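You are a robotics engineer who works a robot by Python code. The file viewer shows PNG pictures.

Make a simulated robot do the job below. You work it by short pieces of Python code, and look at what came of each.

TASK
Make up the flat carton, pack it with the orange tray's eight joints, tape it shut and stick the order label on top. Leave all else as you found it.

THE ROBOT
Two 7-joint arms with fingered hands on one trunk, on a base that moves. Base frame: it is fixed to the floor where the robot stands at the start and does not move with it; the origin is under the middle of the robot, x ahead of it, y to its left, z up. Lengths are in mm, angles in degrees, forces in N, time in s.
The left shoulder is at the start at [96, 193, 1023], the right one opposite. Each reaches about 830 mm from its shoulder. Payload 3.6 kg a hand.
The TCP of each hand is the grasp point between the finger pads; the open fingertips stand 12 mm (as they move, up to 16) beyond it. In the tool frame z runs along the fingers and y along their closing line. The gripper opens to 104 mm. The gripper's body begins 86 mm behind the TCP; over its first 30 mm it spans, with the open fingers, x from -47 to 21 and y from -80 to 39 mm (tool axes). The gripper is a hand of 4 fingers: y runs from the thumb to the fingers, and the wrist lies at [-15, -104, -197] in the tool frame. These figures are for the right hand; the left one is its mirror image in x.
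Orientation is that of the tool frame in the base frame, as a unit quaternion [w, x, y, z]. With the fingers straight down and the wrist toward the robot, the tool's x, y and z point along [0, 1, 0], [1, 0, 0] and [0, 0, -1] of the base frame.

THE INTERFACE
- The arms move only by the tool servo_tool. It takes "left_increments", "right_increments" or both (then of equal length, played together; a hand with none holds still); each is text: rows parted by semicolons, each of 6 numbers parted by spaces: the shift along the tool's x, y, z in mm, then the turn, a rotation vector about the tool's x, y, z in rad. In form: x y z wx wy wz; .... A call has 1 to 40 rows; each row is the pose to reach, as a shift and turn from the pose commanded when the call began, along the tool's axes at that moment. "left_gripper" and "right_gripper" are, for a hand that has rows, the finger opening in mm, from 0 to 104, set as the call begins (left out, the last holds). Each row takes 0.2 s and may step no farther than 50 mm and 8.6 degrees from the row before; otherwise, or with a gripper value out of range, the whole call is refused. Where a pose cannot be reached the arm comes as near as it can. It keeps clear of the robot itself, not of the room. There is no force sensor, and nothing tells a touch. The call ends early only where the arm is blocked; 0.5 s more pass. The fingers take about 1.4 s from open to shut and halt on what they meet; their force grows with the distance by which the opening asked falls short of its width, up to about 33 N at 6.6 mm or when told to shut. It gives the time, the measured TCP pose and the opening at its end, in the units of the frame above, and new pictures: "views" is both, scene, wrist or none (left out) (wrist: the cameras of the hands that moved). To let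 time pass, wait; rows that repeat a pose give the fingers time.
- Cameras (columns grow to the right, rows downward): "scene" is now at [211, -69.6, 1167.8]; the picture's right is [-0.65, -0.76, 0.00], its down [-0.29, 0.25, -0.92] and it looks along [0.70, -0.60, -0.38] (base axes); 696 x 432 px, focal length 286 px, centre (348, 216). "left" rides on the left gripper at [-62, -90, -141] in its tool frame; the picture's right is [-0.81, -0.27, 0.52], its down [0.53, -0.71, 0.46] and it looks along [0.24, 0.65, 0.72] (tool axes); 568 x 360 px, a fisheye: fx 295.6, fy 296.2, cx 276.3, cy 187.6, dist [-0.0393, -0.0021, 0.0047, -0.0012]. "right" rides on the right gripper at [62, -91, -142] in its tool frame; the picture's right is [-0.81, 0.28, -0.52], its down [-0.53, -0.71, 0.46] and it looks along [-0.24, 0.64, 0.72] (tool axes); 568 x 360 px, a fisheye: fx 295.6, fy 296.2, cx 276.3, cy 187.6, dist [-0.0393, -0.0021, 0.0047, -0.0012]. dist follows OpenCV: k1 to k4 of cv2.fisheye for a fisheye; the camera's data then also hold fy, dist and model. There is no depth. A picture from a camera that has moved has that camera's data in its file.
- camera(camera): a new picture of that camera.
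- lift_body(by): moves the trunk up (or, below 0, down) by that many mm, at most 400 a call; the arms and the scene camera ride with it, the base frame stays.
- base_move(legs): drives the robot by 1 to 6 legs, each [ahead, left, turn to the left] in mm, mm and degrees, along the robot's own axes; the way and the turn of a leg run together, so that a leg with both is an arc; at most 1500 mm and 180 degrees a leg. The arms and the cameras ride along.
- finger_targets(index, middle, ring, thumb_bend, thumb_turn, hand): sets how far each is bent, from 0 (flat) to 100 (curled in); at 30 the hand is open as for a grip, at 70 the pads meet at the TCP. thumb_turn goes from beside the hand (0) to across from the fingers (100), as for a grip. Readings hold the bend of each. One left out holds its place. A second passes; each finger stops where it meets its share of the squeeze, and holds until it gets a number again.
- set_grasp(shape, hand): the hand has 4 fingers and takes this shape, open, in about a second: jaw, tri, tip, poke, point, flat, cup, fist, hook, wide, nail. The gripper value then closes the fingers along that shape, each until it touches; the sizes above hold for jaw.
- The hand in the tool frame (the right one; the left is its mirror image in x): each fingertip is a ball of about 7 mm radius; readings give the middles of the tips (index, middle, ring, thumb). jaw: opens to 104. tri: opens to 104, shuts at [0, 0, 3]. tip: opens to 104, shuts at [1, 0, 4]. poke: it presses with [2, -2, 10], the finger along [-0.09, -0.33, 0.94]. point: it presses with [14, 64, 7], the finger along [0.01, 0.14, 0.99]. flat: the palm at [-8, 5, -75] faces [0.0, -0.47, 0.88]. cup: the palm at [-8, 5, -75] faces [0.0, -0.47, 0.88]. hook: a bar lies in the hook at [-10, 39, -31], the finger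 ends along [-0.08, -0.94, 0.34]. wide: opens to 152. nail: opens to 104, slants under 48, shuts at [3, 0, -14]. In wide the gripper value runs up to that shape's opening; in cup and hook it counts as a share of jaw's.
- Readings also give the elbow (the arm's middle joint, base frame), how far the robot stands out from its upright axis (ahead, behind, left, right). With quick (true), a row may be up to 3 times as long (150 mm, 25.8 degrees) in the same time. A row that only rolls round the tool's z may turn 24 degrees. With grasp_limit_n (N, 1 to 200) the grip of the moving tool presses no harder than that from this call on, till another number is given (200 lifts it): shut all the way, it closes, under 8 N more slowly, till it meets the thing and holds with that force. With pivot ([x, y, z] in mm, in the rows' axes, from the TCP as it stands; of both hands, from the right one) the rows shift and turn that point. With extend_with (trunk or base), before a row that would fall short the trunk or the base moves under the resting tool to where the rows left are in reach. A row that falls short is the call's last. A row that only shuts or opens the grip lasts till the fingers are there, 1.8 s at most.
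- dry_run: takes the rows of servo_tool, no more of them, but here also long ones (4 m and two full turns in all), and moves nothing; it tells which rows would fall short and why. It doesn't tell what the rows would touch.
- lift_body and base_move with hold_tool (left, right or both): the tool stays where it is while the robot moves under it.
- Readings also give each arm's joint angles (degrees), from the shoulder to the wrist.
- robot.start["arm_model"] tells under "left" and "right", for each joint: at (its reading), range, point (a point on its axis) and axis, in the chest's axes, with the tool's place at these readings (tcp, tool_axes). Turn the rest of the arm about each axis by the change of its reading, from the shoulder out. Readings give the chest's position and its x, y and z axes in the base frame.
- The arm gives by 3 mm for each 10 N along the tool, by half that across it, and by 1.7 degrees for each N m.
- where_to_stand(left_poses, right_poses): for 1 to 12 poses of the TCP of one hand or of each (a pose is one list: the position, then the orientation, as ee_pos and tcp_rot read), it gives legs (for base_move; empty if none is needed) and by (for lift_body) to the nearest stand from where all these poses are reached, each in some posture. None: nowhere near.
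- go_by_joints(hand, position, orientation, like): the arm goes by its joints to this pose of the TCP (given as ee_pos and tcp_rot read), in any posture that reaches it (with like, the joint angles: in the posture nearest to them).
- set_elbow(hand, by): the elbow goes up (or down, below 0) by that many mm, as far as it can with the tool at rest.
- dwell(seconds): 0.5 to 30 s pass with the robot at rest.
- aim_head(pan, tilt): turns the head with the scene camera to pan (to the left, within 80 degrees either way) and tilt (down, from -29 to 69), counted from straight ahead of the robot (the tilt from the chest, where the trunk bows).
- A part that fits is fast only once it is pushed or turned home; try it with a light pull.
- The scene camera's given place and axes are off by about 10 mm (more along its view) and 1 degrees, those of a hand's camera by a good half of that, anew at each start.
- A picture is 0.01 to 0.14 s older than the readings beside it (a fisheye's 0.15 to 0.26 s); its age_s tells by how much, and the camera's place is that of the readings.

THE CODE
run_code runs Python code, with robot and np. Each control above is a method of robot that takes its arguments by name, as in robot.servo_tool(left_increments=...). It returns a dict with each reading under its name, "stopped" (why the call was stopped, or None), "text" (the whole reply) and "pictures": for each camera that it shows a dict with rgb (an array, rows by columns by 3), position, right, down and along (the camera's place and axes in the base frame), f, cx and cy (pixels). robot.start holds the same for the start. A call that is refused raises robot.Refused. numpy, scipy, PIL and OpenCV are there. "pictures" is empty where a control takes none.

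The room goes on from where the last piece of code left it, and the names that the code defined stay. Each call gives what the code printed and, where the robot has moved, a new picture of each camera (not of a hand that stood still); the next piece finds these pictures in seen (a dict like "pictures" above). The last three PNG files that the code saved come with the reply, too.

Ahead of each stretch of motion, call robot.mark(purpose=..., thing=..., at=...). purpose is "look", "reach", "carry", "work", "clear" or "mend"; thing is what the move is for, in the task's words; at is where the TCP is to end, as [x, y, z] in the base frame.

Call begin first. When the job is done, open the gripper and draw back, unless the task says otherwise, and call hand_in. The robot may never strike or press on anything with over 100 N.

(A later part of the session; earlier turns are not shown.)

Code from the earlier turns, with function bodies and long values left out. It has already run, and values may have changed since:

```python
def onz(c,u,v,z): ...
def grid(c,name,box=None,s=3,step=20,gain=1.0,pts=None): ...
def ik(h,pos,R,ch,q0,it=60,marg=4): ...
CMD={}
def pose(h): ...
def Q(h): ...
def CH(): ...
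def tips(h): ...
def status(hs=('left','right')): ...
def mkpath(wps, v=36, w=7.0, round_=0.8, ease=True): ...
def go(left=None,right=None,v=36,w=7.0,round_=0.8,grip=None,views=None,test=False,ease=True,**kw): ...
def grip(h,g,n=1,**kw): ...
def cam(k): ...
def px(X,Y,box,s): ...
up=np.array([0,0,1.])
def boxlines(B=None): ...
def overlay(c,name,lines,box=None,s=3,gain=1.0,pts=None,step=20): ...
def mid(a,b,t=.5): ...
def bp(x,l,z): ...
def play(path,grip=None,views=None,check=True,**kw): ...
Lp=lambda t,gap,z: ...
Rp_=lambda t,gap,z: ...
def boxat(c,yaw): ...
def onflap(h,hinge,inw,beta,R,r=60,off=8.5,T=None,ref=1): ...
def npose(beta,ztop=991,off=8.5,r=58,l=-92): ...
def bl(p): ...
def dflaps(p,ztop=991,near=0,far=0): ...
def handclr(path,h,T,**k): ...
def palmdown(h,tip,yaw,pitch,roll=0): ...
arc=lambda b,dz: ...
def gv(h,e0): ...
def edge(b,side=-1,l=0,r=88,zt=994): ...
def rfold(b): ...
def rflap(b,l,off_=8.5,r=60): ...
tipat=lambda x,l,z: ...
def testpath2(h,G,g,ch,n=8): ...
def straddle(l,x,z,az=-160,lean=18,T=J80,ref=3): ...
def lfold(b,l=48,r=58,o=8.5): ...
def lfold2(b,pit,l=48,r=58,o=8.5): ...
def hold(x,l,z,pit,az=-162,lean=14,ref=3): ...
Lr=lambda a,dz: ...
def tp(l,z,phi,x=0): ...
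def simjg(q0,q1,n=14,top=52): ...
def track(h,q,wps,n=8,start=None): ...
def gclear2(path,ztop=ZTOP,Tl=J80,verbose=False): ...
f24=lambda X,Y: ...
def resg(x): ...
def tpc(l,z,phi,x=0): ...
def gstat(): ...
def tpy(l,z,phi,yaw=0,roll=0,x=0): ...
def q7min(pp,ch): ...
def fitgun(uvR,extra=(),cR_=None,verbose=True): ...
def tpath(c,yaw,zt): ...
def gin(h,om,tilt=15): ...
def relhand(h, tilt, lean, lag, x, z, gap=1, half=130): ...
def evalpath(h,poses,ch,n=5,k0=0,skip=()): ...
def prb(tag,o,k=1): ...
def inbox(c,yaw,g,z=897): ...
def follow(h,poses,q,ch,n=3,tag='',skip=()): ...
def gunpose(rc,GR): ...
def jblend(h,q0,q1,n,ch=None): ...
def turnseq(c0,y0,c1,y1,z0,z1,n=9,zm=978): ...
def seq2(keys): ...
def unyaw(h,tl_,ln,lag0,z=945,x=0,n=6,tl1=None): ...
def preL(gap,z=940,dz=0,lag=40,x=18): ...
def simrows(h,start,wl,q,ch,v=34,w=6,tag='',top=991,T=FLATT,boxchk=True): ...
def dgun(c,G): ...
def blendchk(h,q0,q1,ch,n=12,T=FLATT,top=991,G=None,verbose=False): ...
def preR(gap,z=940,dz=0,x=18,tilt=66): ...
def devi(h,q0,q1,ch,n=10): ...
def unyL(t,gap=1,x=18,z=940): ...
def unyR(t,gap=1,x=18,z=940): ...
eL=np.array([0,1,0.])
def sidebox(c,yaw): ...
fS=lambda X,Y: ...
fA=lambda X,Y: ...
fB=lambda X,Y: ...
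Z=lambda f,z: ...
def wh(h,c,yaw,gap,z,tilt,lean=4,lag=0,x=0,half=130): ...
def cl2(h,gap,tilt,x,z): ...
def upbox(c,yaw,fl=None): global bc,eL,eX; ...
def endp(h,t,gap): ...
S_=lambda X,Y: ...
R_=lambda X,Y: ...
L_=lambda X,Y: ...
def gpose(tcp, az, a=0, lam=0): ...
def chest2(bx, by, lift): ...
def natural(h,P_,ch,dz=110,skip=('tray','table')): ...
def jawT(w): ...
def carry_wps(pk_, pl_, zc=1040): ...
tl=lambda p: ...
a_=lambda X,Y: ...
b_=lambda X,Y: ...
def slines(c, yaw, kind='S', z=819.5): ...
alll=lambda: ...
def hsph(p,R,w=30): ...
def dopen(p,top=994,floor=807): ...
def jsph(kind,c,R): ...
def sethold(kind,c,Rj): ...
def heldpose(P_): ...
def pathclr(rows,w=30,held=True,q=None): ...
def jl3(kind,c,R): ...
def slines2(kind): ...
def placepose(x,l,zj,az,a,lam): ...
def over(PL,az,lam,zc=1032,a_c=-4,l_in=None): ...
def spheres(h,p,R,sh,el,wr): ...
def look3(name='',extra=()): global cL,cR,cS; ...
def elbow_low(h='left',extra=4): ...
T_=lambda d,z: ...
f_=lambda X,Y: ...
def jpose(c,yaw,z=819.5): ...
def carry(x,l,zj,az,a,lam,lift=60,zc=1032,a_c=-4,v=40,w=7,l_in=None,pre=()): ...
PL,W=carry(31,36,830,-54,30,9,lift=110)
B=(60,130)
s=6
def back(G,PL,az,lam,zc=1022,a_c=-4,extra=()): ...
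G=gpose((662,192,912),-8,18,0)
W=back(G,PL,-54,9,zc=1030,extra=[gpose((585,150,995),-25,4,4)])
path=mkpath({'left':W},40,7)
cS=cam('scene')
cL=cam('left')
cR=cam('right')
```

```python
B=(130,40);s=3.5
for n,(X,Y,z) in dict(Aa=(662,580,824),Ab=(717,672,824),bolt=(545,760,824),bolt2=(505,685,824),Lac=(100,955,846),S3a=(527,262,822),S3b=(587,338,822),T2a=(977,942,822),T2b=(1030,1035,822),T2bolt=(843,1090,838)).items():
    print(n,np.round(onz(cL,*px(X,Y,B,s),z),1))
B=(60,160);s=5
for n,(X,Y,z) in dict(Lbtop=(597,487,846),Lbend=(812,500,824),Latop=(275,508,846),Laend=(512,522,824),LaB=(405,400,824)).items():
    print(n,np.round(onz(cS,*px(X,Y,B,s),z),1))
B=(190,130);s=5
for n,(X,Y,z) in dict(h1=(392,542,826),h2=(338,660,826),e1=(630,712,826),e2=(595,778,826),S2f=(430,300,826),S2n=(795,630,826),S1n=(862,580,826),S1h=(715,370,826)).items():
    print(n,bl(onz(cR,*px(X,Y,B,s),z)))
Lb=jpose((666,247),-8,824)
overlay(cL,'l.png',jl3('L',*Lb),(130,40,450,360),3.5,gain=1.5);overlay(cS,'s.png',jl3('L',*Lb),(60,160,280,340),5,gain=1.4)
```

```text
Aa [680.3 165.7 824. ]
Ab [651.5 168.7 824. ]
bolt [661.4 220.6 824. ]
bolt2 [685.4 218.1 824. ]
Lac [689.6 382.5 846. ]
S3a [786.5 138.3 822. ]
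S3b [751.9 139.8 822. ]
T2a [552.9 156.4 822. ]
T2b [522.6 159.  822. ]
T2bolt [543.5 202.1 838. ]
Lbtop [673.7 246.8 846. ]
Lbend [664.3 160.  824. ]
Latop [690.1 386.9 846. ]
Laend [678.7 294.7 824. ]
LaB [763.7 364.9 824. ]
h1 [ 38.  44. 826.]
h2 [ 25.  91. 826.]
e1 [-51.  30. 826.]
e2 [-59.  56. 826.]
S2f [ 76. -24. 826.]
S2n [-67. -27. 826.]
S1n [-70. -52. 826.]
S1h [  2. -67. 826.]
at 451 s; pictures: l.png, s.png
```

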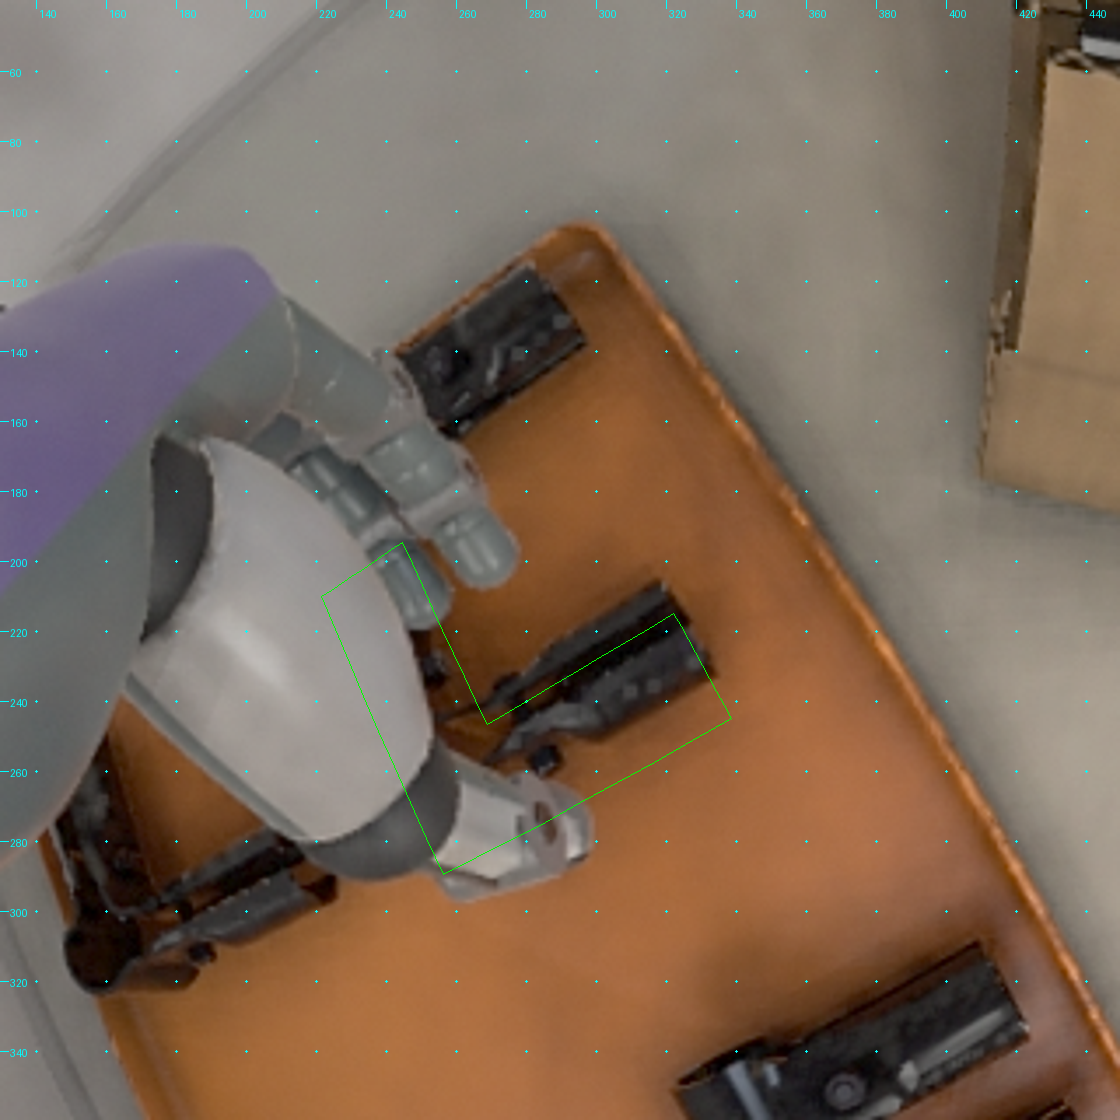

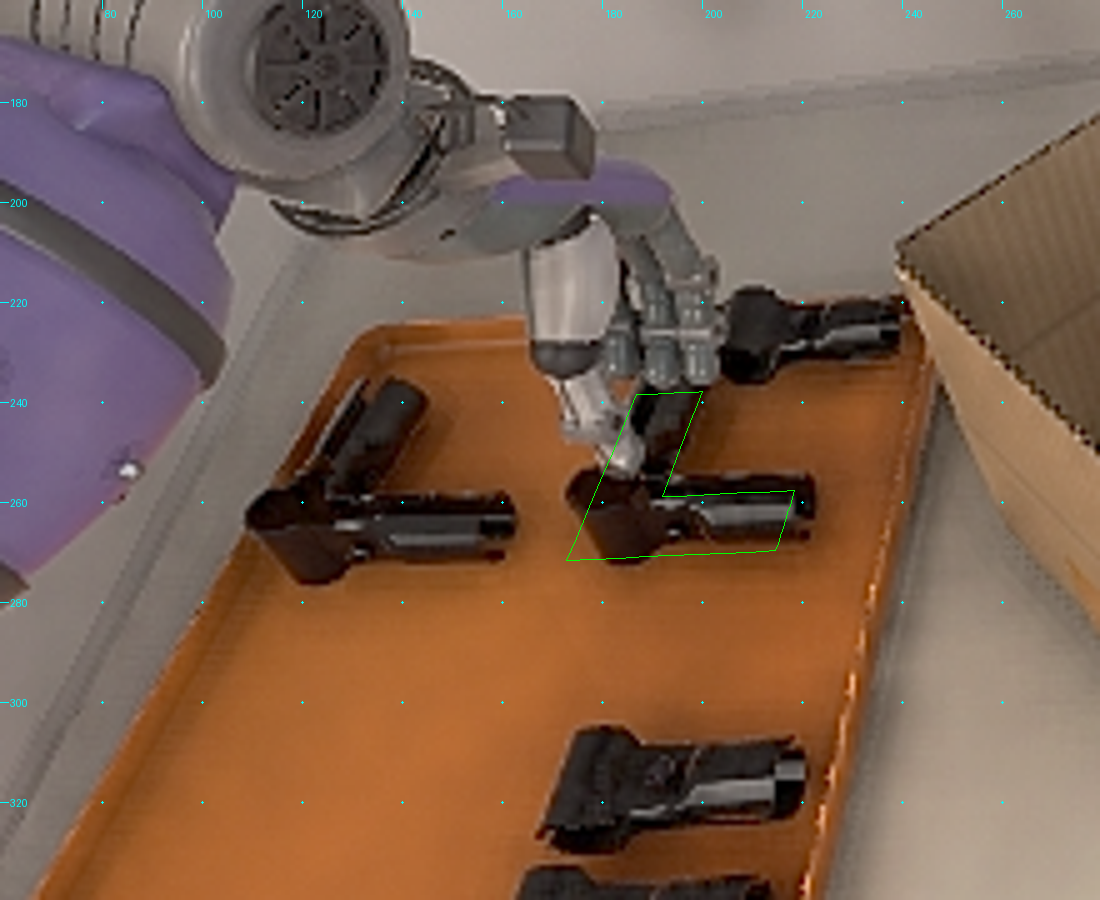

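```python
Lb=jpose((677.3,248.5),-8,824)
pg=Lb[0]+Lb[1]@[0,-57,0];print(pg)
G=gpose(pg+[0,2,-1],-8,16,0)
path=go(left=[(G[0]+up*35,G[1]),G],v=28,test=True)
robot.mark(purpose='reach',thing='corner joint in the orange tray',at=[float(x) for x in G[0]])
play(path)
print(pose('left')[0],tips('left'))
e=pose('left')[0]-G[0]
if abs(e[2])<3.5:
    grip('left',0,n=3,grasp_limit_n=28)
status(('left',));print(tips('left'))
cL=cam('left');overlay(cL,'l.png',jl3('L',*Lb),(130,40,450,360),3.5,gain=1.5)
```

```text
[669.4 192.1 824. ]
pred left 6 rows err 0.4 marg 38 q [ 63.  36. -51.  68.  50. -64.  14.] {'tray': (31, 'palm', 5)}
dry: every row is in reach
left fingertips at the last pose, as now bent (base frame): [[696.0, 183.0, 813.0], [699.0, 200.0, 813.0], [702.0, 217.0, 817.0], [640.0, 197.0, 830.0]]
[669.6 193.1 823.7] [[696.  183.6 811.7]
 [698.6 200.5 812.5]
 [702.  216.6 815.5]
 [640.3 197.1 828.8]]
left tcp [669.7 192.9 824.1] err [ 0.3 -1.2  1.1] rot [-0.1 -0.3 -0.3] q [ 63.  36. -50.  68.  50. -64.  14.] el [350.6, 290.4, 1086.1] w 24.8 {'tray': (32, 'palm')}
t 454.1 base [105.5, -65.5, 0.1] chest [130.8, -63.5, 1266.4]
[[688.5 184.7 815.1]
 [690.2 201.2 814.4]
 [692.2 218.3 818.2]
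 [649.8 193.9 826.7]]
at 454 s; pictures: scene, left, l.png
```

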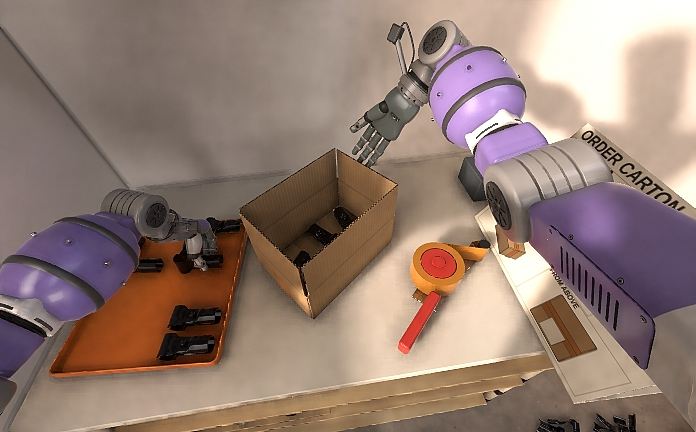

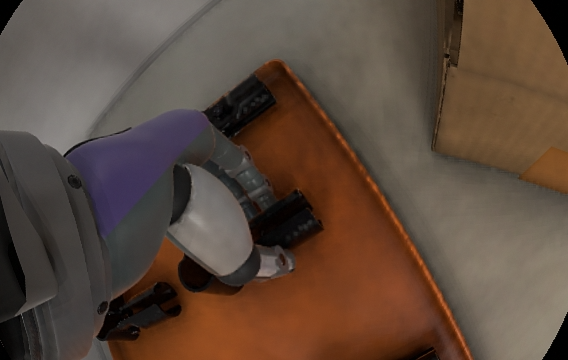

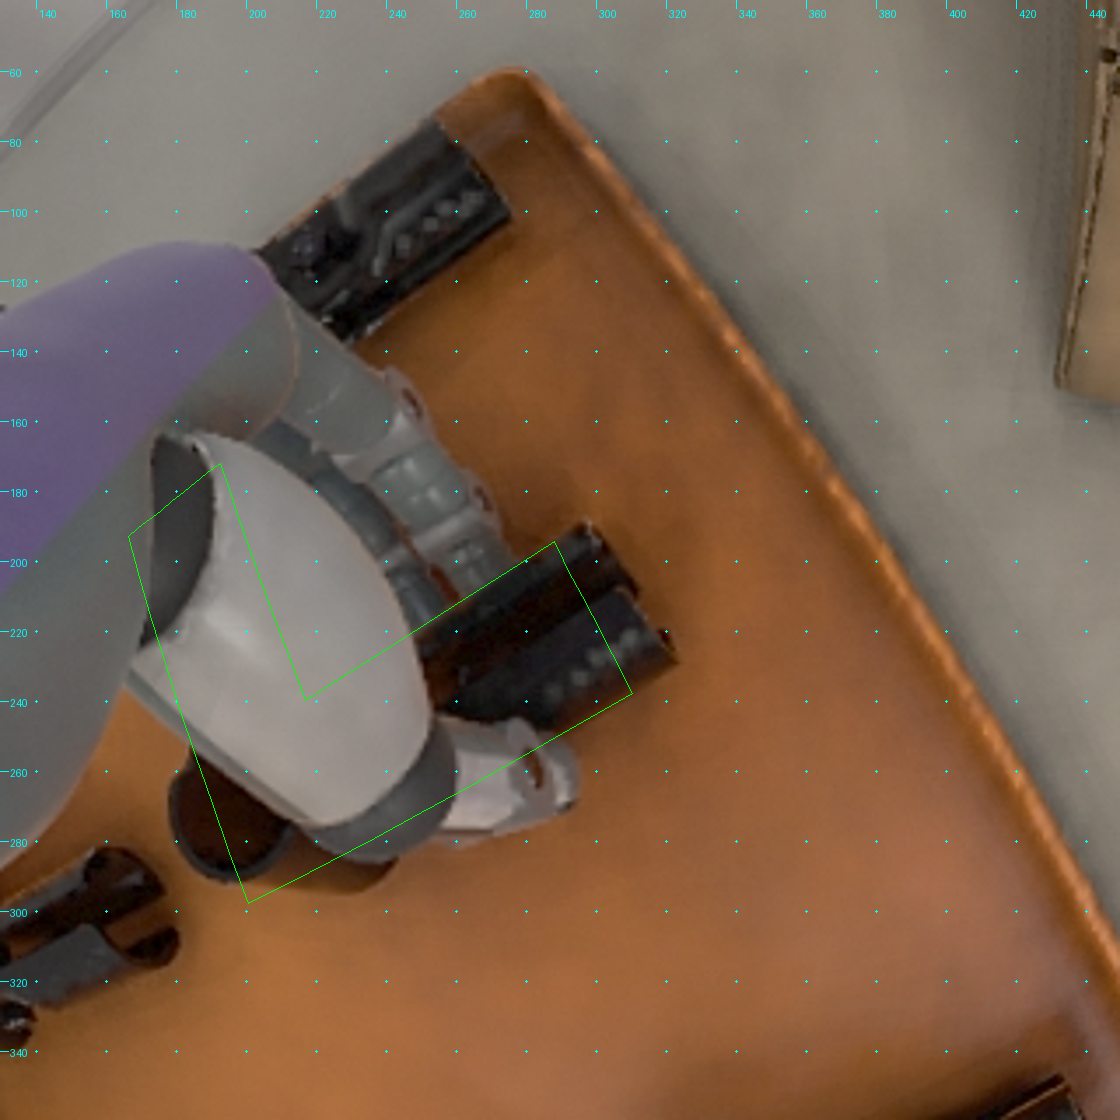

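```python
sethold('L',Lb[0],Lb[1])
def jsph(kind,c,R):
    if kind=='S': pts=[((0,y,0),16.5) for y in(-62,-40,-20,0,20,40,62)]+[((x,0,0),15) for x in(-8,8)]+[((x,y,z),3) for y in(-74,74) for x,z in((13,0),(-13,0),(0,13),(0,-13))]
    elif kind=='T': pts=[((0,y,0),16.5) for y in(-62,-40,-20,0)]+[((x,0,0),15) for x in(-8,8)]+[((x,-74,z),3) for x,z in((13,0),(-13,0),(0,13),(0,-13))]
    else: pts=[((0,y,0),16.5) for y in(-67,-45,-22,0)]+[((x,0,0),16.5) for x in(22,45,67)]+[((0,0,z),15) for z in(-7,7)]+[((x,-80,z),3) for x,z in((13,0),(-13,0),(0,13),(0,-13))]+[((80,y,z),3) for y,z in((13,0),(-13,0),(0,13),(0,-13))]
    return [(c+R@np.array(p,float),r,'j') for p,r in pts]
def carry2(x,l,zj,az,a,lam,l_in,lift=110,zc=1032,a_c=-2,pre=()):
    PL=placepose(x,l,zj,az,a,lam);x0,l0,z0=bl(PL[0]);p,R=CMD['left']
    W=[(p+up*lift,R)]+list(pre)+[gpose(bp(x0-12,215,zc-8),az+20,a_c,lam),gpose(bp(x0-6,135,zc+4),az+6,a_c,lam),
       (bp(x0-6,l_in,zc-18),mid(gpose((0,0,0),az,a_c,lam),PL,.6)[1]),(bp(x0-5,l_in,z0+75),PL[1]),(bp(x0-1,l0*.7+l_in*.3,z0+22),PL[1]),PL]
    return PL,W
for a,lam in((22,0),(26,0),(30,0),(26,-5)):
    PL,W=carry2(65,95,861,-53,a,lam,65)
    print(a,lam,bl(PL[0]));path=mkpath({'left':W},40,7);pathclr(path['left'],30)
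    c,R=heldpose(PL);print([ (bl(c+R@np.array(v))) for v in((0,-82,0),(0,0,0),(82,0,0))])
```

```text
22 0 [  9.  95. 861.]
19 rows marg 14 {'hand': (-2, 'h27', 18), 'arm': (53, 'fore', 18), 'right': (149, 15), 'joint': (7, 'j', 17), 'lwall': (44, 'fore', 8), 'sill': (74, 'fore', 7)} [ 71.  24. -65.  82.  56. -77.  -3.]
[array([-17.,  95., 861.]), array([ 65.,  95., 861.]), array([ 65.,  13., 852.])]
26 0 [  9.  95. 861.]
19 rows marg 13 {'hand': (3, 'h17', 18), 'arm': (51, 'fore', 18), 'right': (144, 15), 'joint': (7, 'j', 17), 'lwall': (45, 'fore', 8), 'sill': (74, 'fore', 7)} [ 73.  21. -66.  78.  57. -80.  -4.]
[array([-17.,  95., 861.]), array([ 65.,  95., 861.]), array([ 65.,  14., 846.])]
30 0 [  9.  95. 861.]
19 rows marg 13 {'hand': (5, 'h15', 18), 'arm': (44, 'fore', 18), 'right': (140, 15), 'joint': (7, 'j', 17), 'lwall': (46, 'fore', 7), 'sill': (74, 'fore', 7)} [ 74.  18. -68.  74.  57. -83.  -4.]
[array([-17.,  95., 861.]), array([ 65.,  95., 861.]), array([ 65.,  16., 841.])]
26 -5 [  9.  95. 856.]
19 rows marg 11 {'hand': (4, 'h17', 18), 'arm': (47, 'fore', 18), 'right': (144, 15), 'joint': (6, 'j', 18), 'lwall': (48, 'fore', 8), 'sill': (75, 'fore', 7)} [ 72.  21. -68.  81.  51. -80.  -0.]
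[array([-17.,  95., 854.]), array([ 65.,  95., 861.]), array([ 66.,  14., 846.])]
at 454 s; pictures: none, as the robot has not moved
```

```python
PL,W=carry2(64,94,862,-53,29,0,65)
robot.mark(purpose='carry',thing='corner joint into the carton',at=[float(x) for x in PL[0]])
go(left=W,v=[36,40,40,40,36,28,16],w=7)
status(('left',));print(bl(pose('left')[0]),[bl(t) for t in tips('left')])
look3(extra=jl3('L',*heldpose(pose('left'))))
```

```text
left tcp [599.1  -5.2 862.8] err [ 0.1 -1.8  0.9] rot [-0.1  0.   0.1] q [ 75.  19. -69.  75.  58. -82.  -3.] el [405.2, 208.0, 1103.1] w 24.2 {}
t 458.7 base [105.5, -65.5, 0.1] chest [130.9, -63.3, 1266.3]
[  7.  93. 863.] [array([  1.,  75., 850.]), array([ 18.,  77., 850.]), array([ 34.,  76., 853.]), array([  6., 111., 870.])]
at 459 s; pictures: scene, left, s.png, r.png, l.png
```

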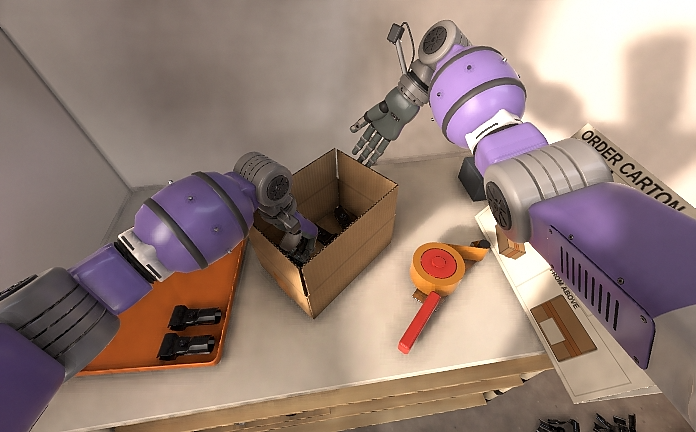

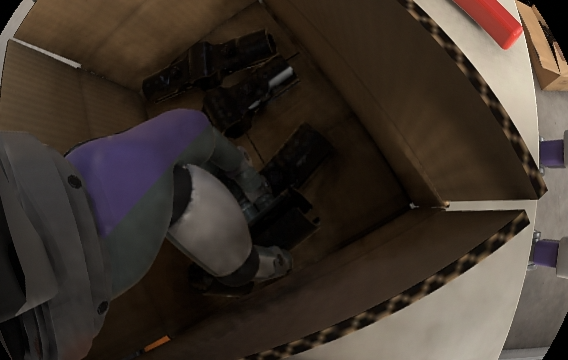

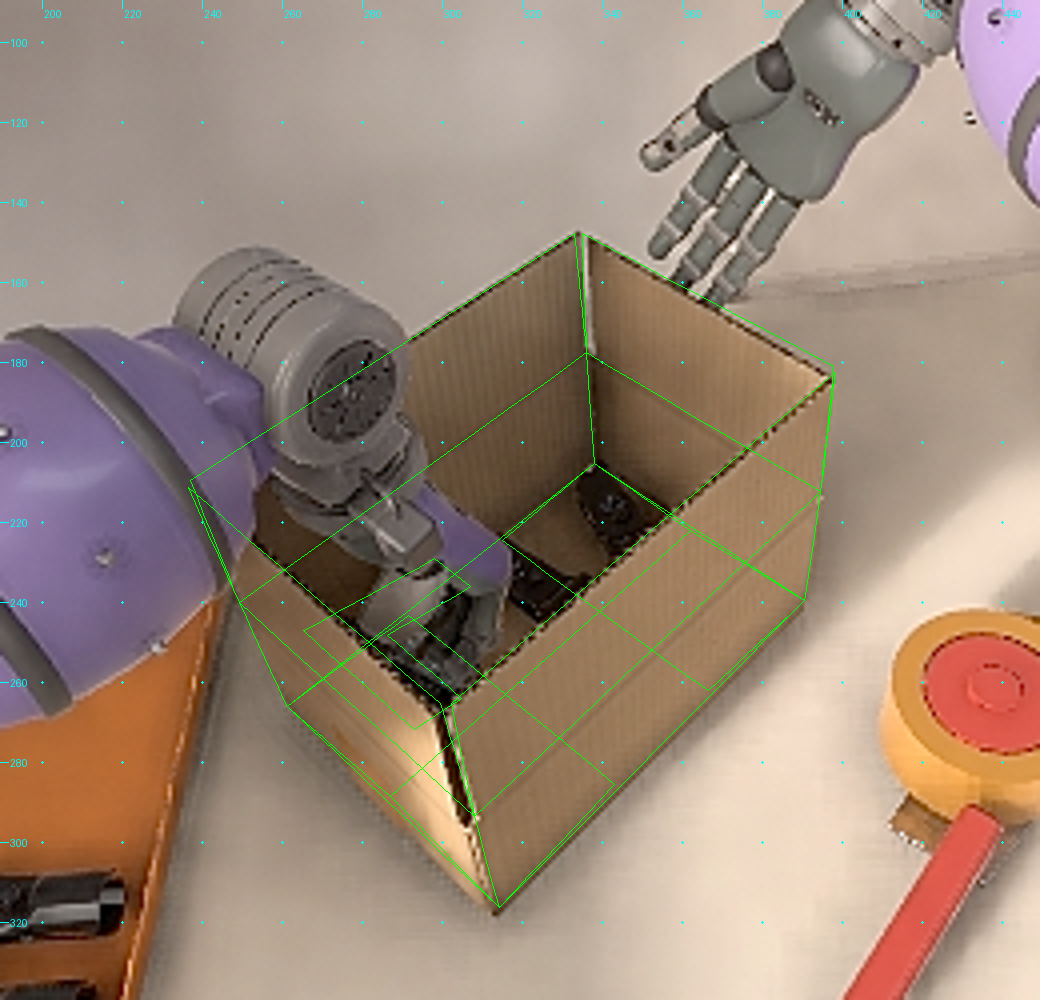

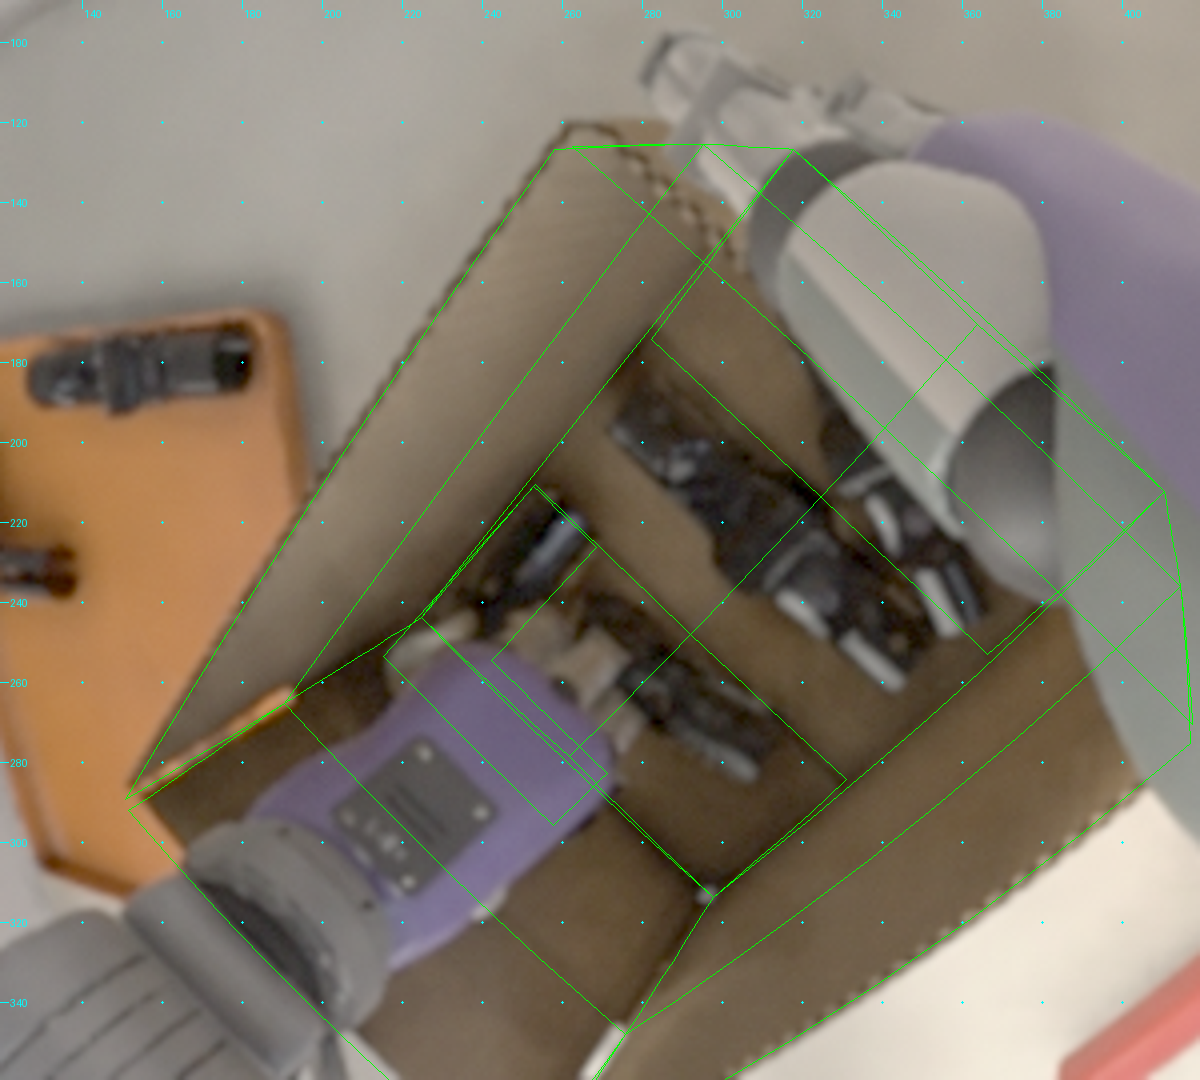

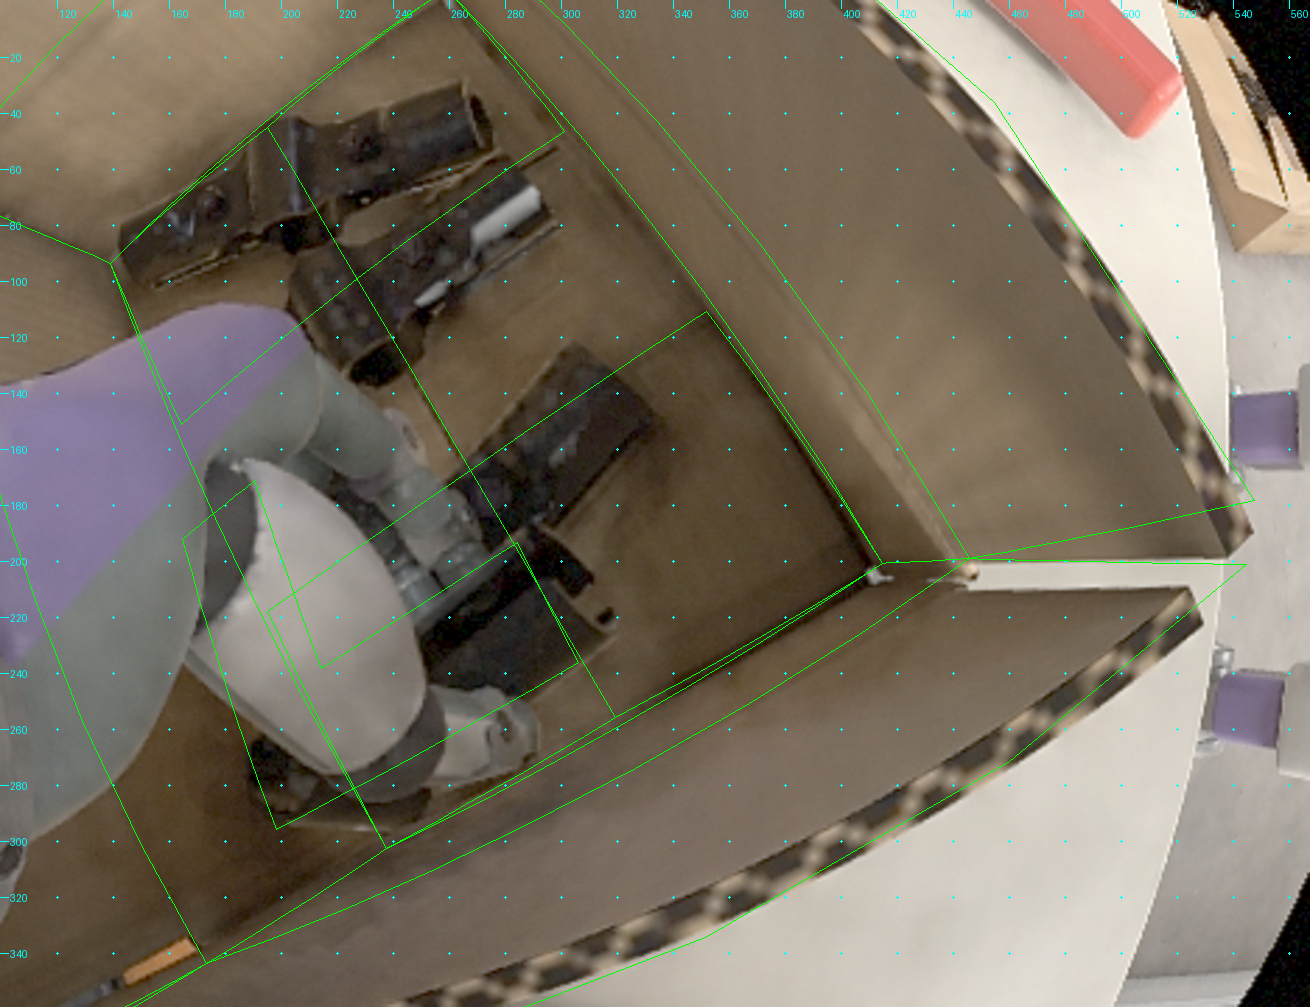

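```python
robot.mark(purpose='clear',thing='corner joint in the carton',at=[float(x) for x in PL[0]+eL*4])
P1=(PL[0]+eL*4,PL[1])
play({'left':[P1,P1]},grip={'left':36})
status(('left',));print(bl(pose('left')[0]),[bl(t) for t in tips('left')])
look3()
```

```text
left tcp [596.3  -1.4 863.5] err [-0.3 -1.2  1.6] rot [-0.1 -0.3 -0.1] q [ 74.  20. -69.  76.  58. -82.  -3.] el [407.6, 206.5, 1103.7] w 31.9 {}
t 459.6 base [105.5, -65.5, 0.1] chest [130.7, -63.4, 1266.4]
[  7.  97. 864.] [array([  2.,  77., 848.]), array([ 18.,  79., 848.]), array([ 35.,  77., 851.]), array([  8., 119., 872.])]
at 460 s; pictures: scene, left, s.png, r.png, l.png
```

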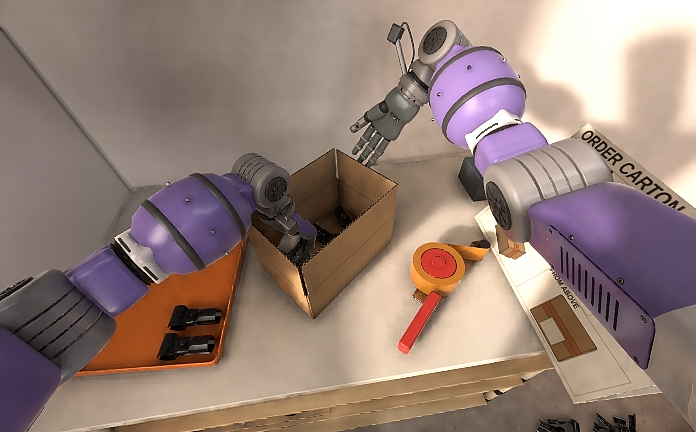

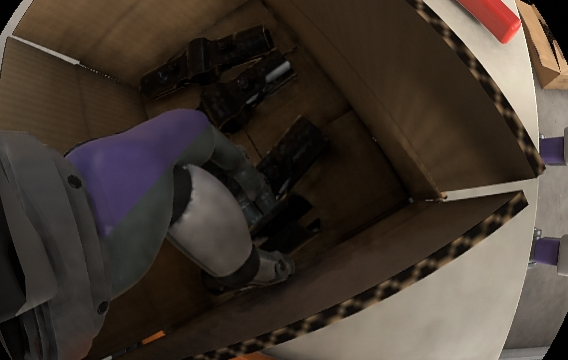

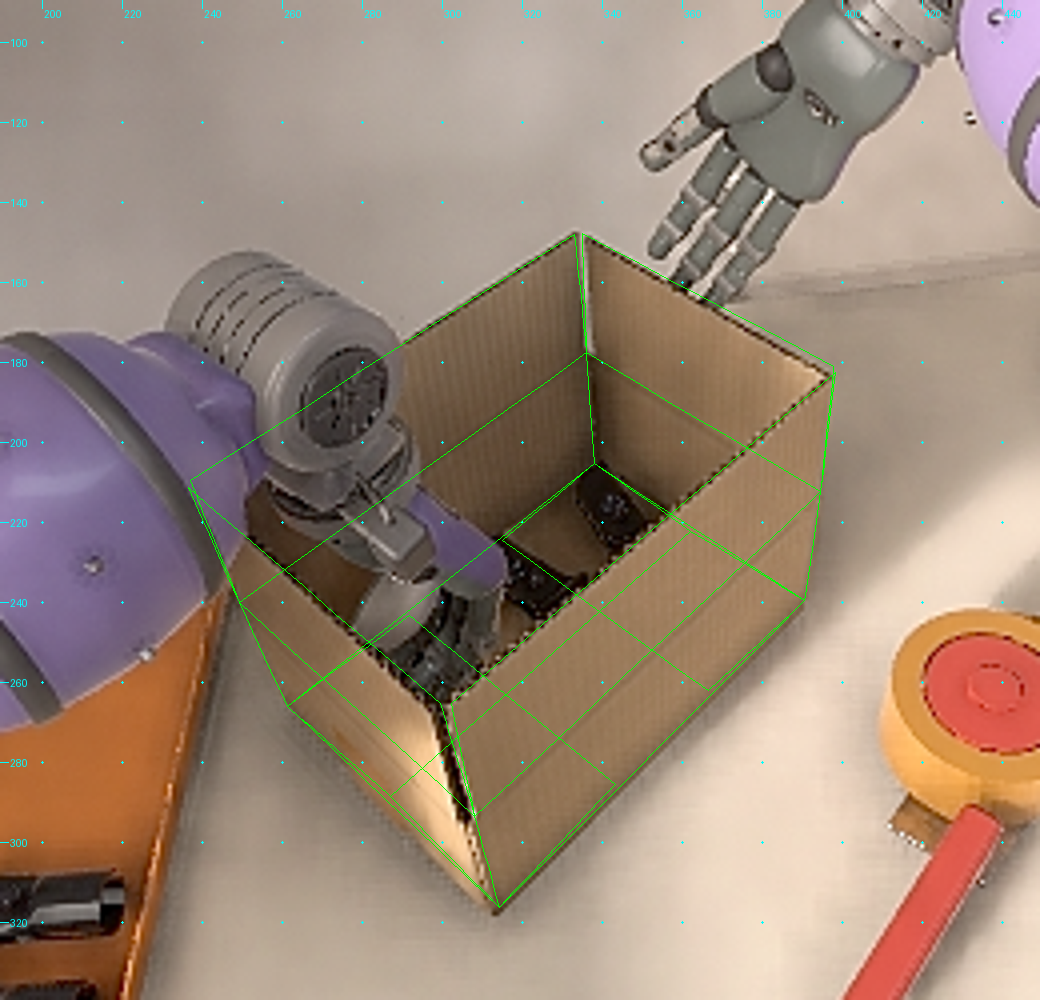

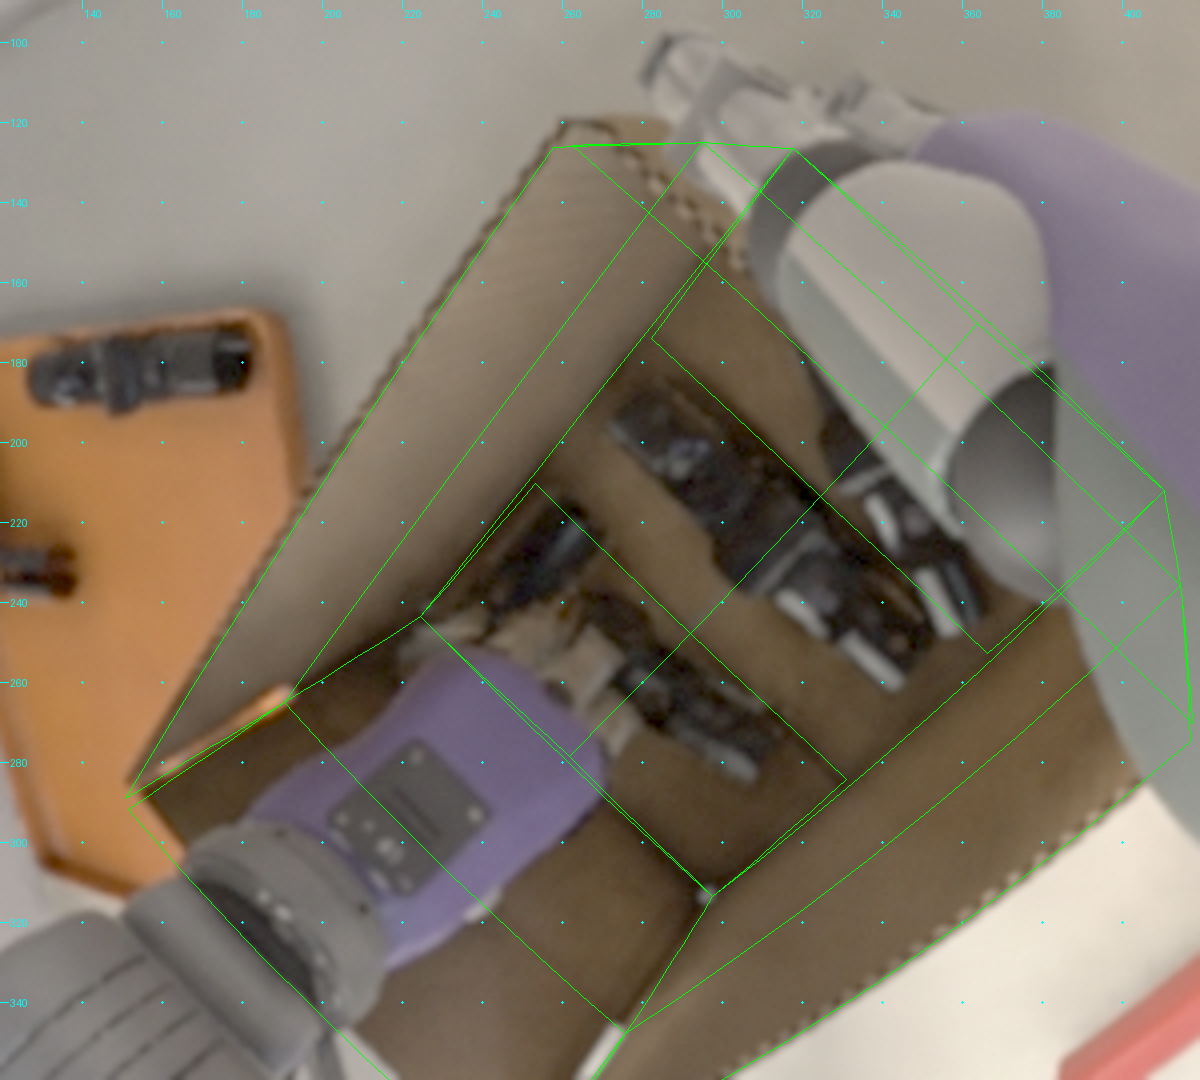

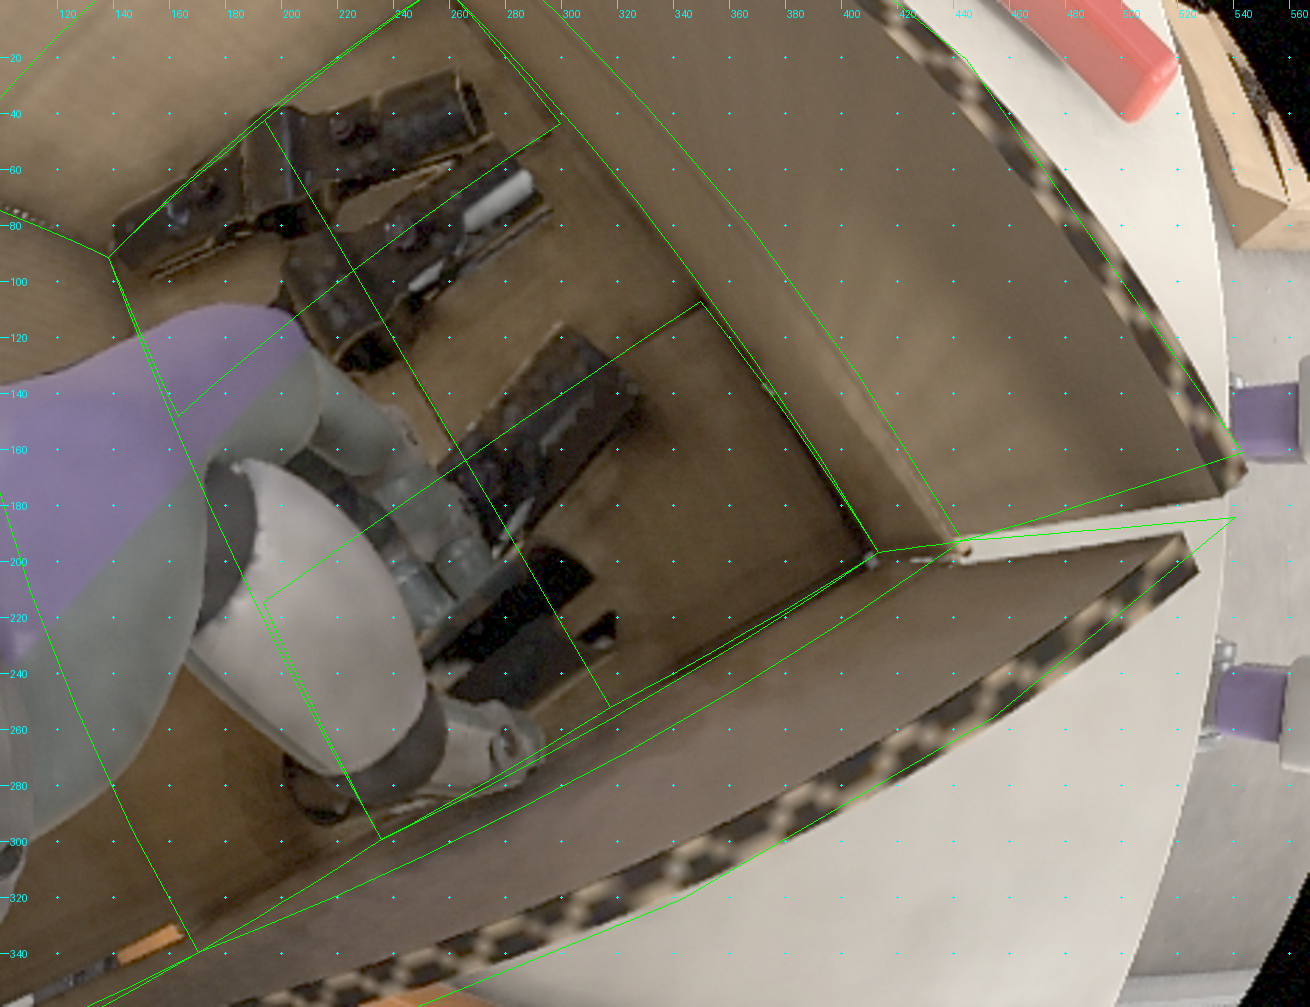

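```python
def back2(G,az,lam,l_in,zc=1030,a_c=-2,extra=(),x1=None):
    p,R=CMD['left'];x0,l0,z0=bl(p);x1=x0 if x1 is None else x1
    return [(bp(x0,l0*.6+l_in*.4,z0+30),R),(bp(x0*.6+x1*.4,l_in,z0+80),R),(bp(x1,max(l_in,50),zc-22),mid(gpose((0,0,0),az,a_c,lam),(p,R),.6)[1]),gpose(bp(x1,135,zc),az+8,a_c,lam)]+list(extra)+[G]
G=gpose((537,179,905),-7,10,3)
W=back2(G,-53,0,66,x1=-15,extra=[gpose(bp(-15,205,1000),-25,4,2)])
path=mkpath({'left':W},[24,36,40,40,40,40],7);pathclr(path['left'],42,held=False)
robot.mark(purpose='reach',thing='tee joint in the orange tray',at=[537,180,820])
play(path,grip={'left':42})
status(('left',))
cS=cam('scene');cL=cam('left');cR=cam('right')
T2=jpose((542.5,228),-6.9)
overlay(cL,'l.png',jl3('T',*T2),(130,40,450,360),3.5,gain=1.5);overlay(cR,'r.png',boxlines(),(190,130,400,350),5,gain=2.0);grid(cS,'s.png',(220,130,420,330),5,gain=1.6)
```

```text
17 rows marg 13 {'hand': (-1, 'h15', 0), 'arm': (51, 'fore', 0), 'right': (143, 3), 'lwall': (32, 'fore', 16), 'sill': (66, 'fore', 15)} [ 48.  63. -47. 117.  48. -67.  41.]
left tcp [536.9 179.7 905.5] err [-0.1  0.7  0.5] rot [ 0.3 -0.4 -0.2] q [ 48.  63. -45. 117.  48. -67.  41.] el [246.5, 396.2, 1131.7] w 41.0 {'lwall': (32, 'fore'), 'sill': (64, 'fore')}
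t 463.5 base [105.5, -65.5, 0.1] chest [130.9, -63.4, 1265.9]
at 463 s; pictures: scene, left, l.png, r.png, s.png
```

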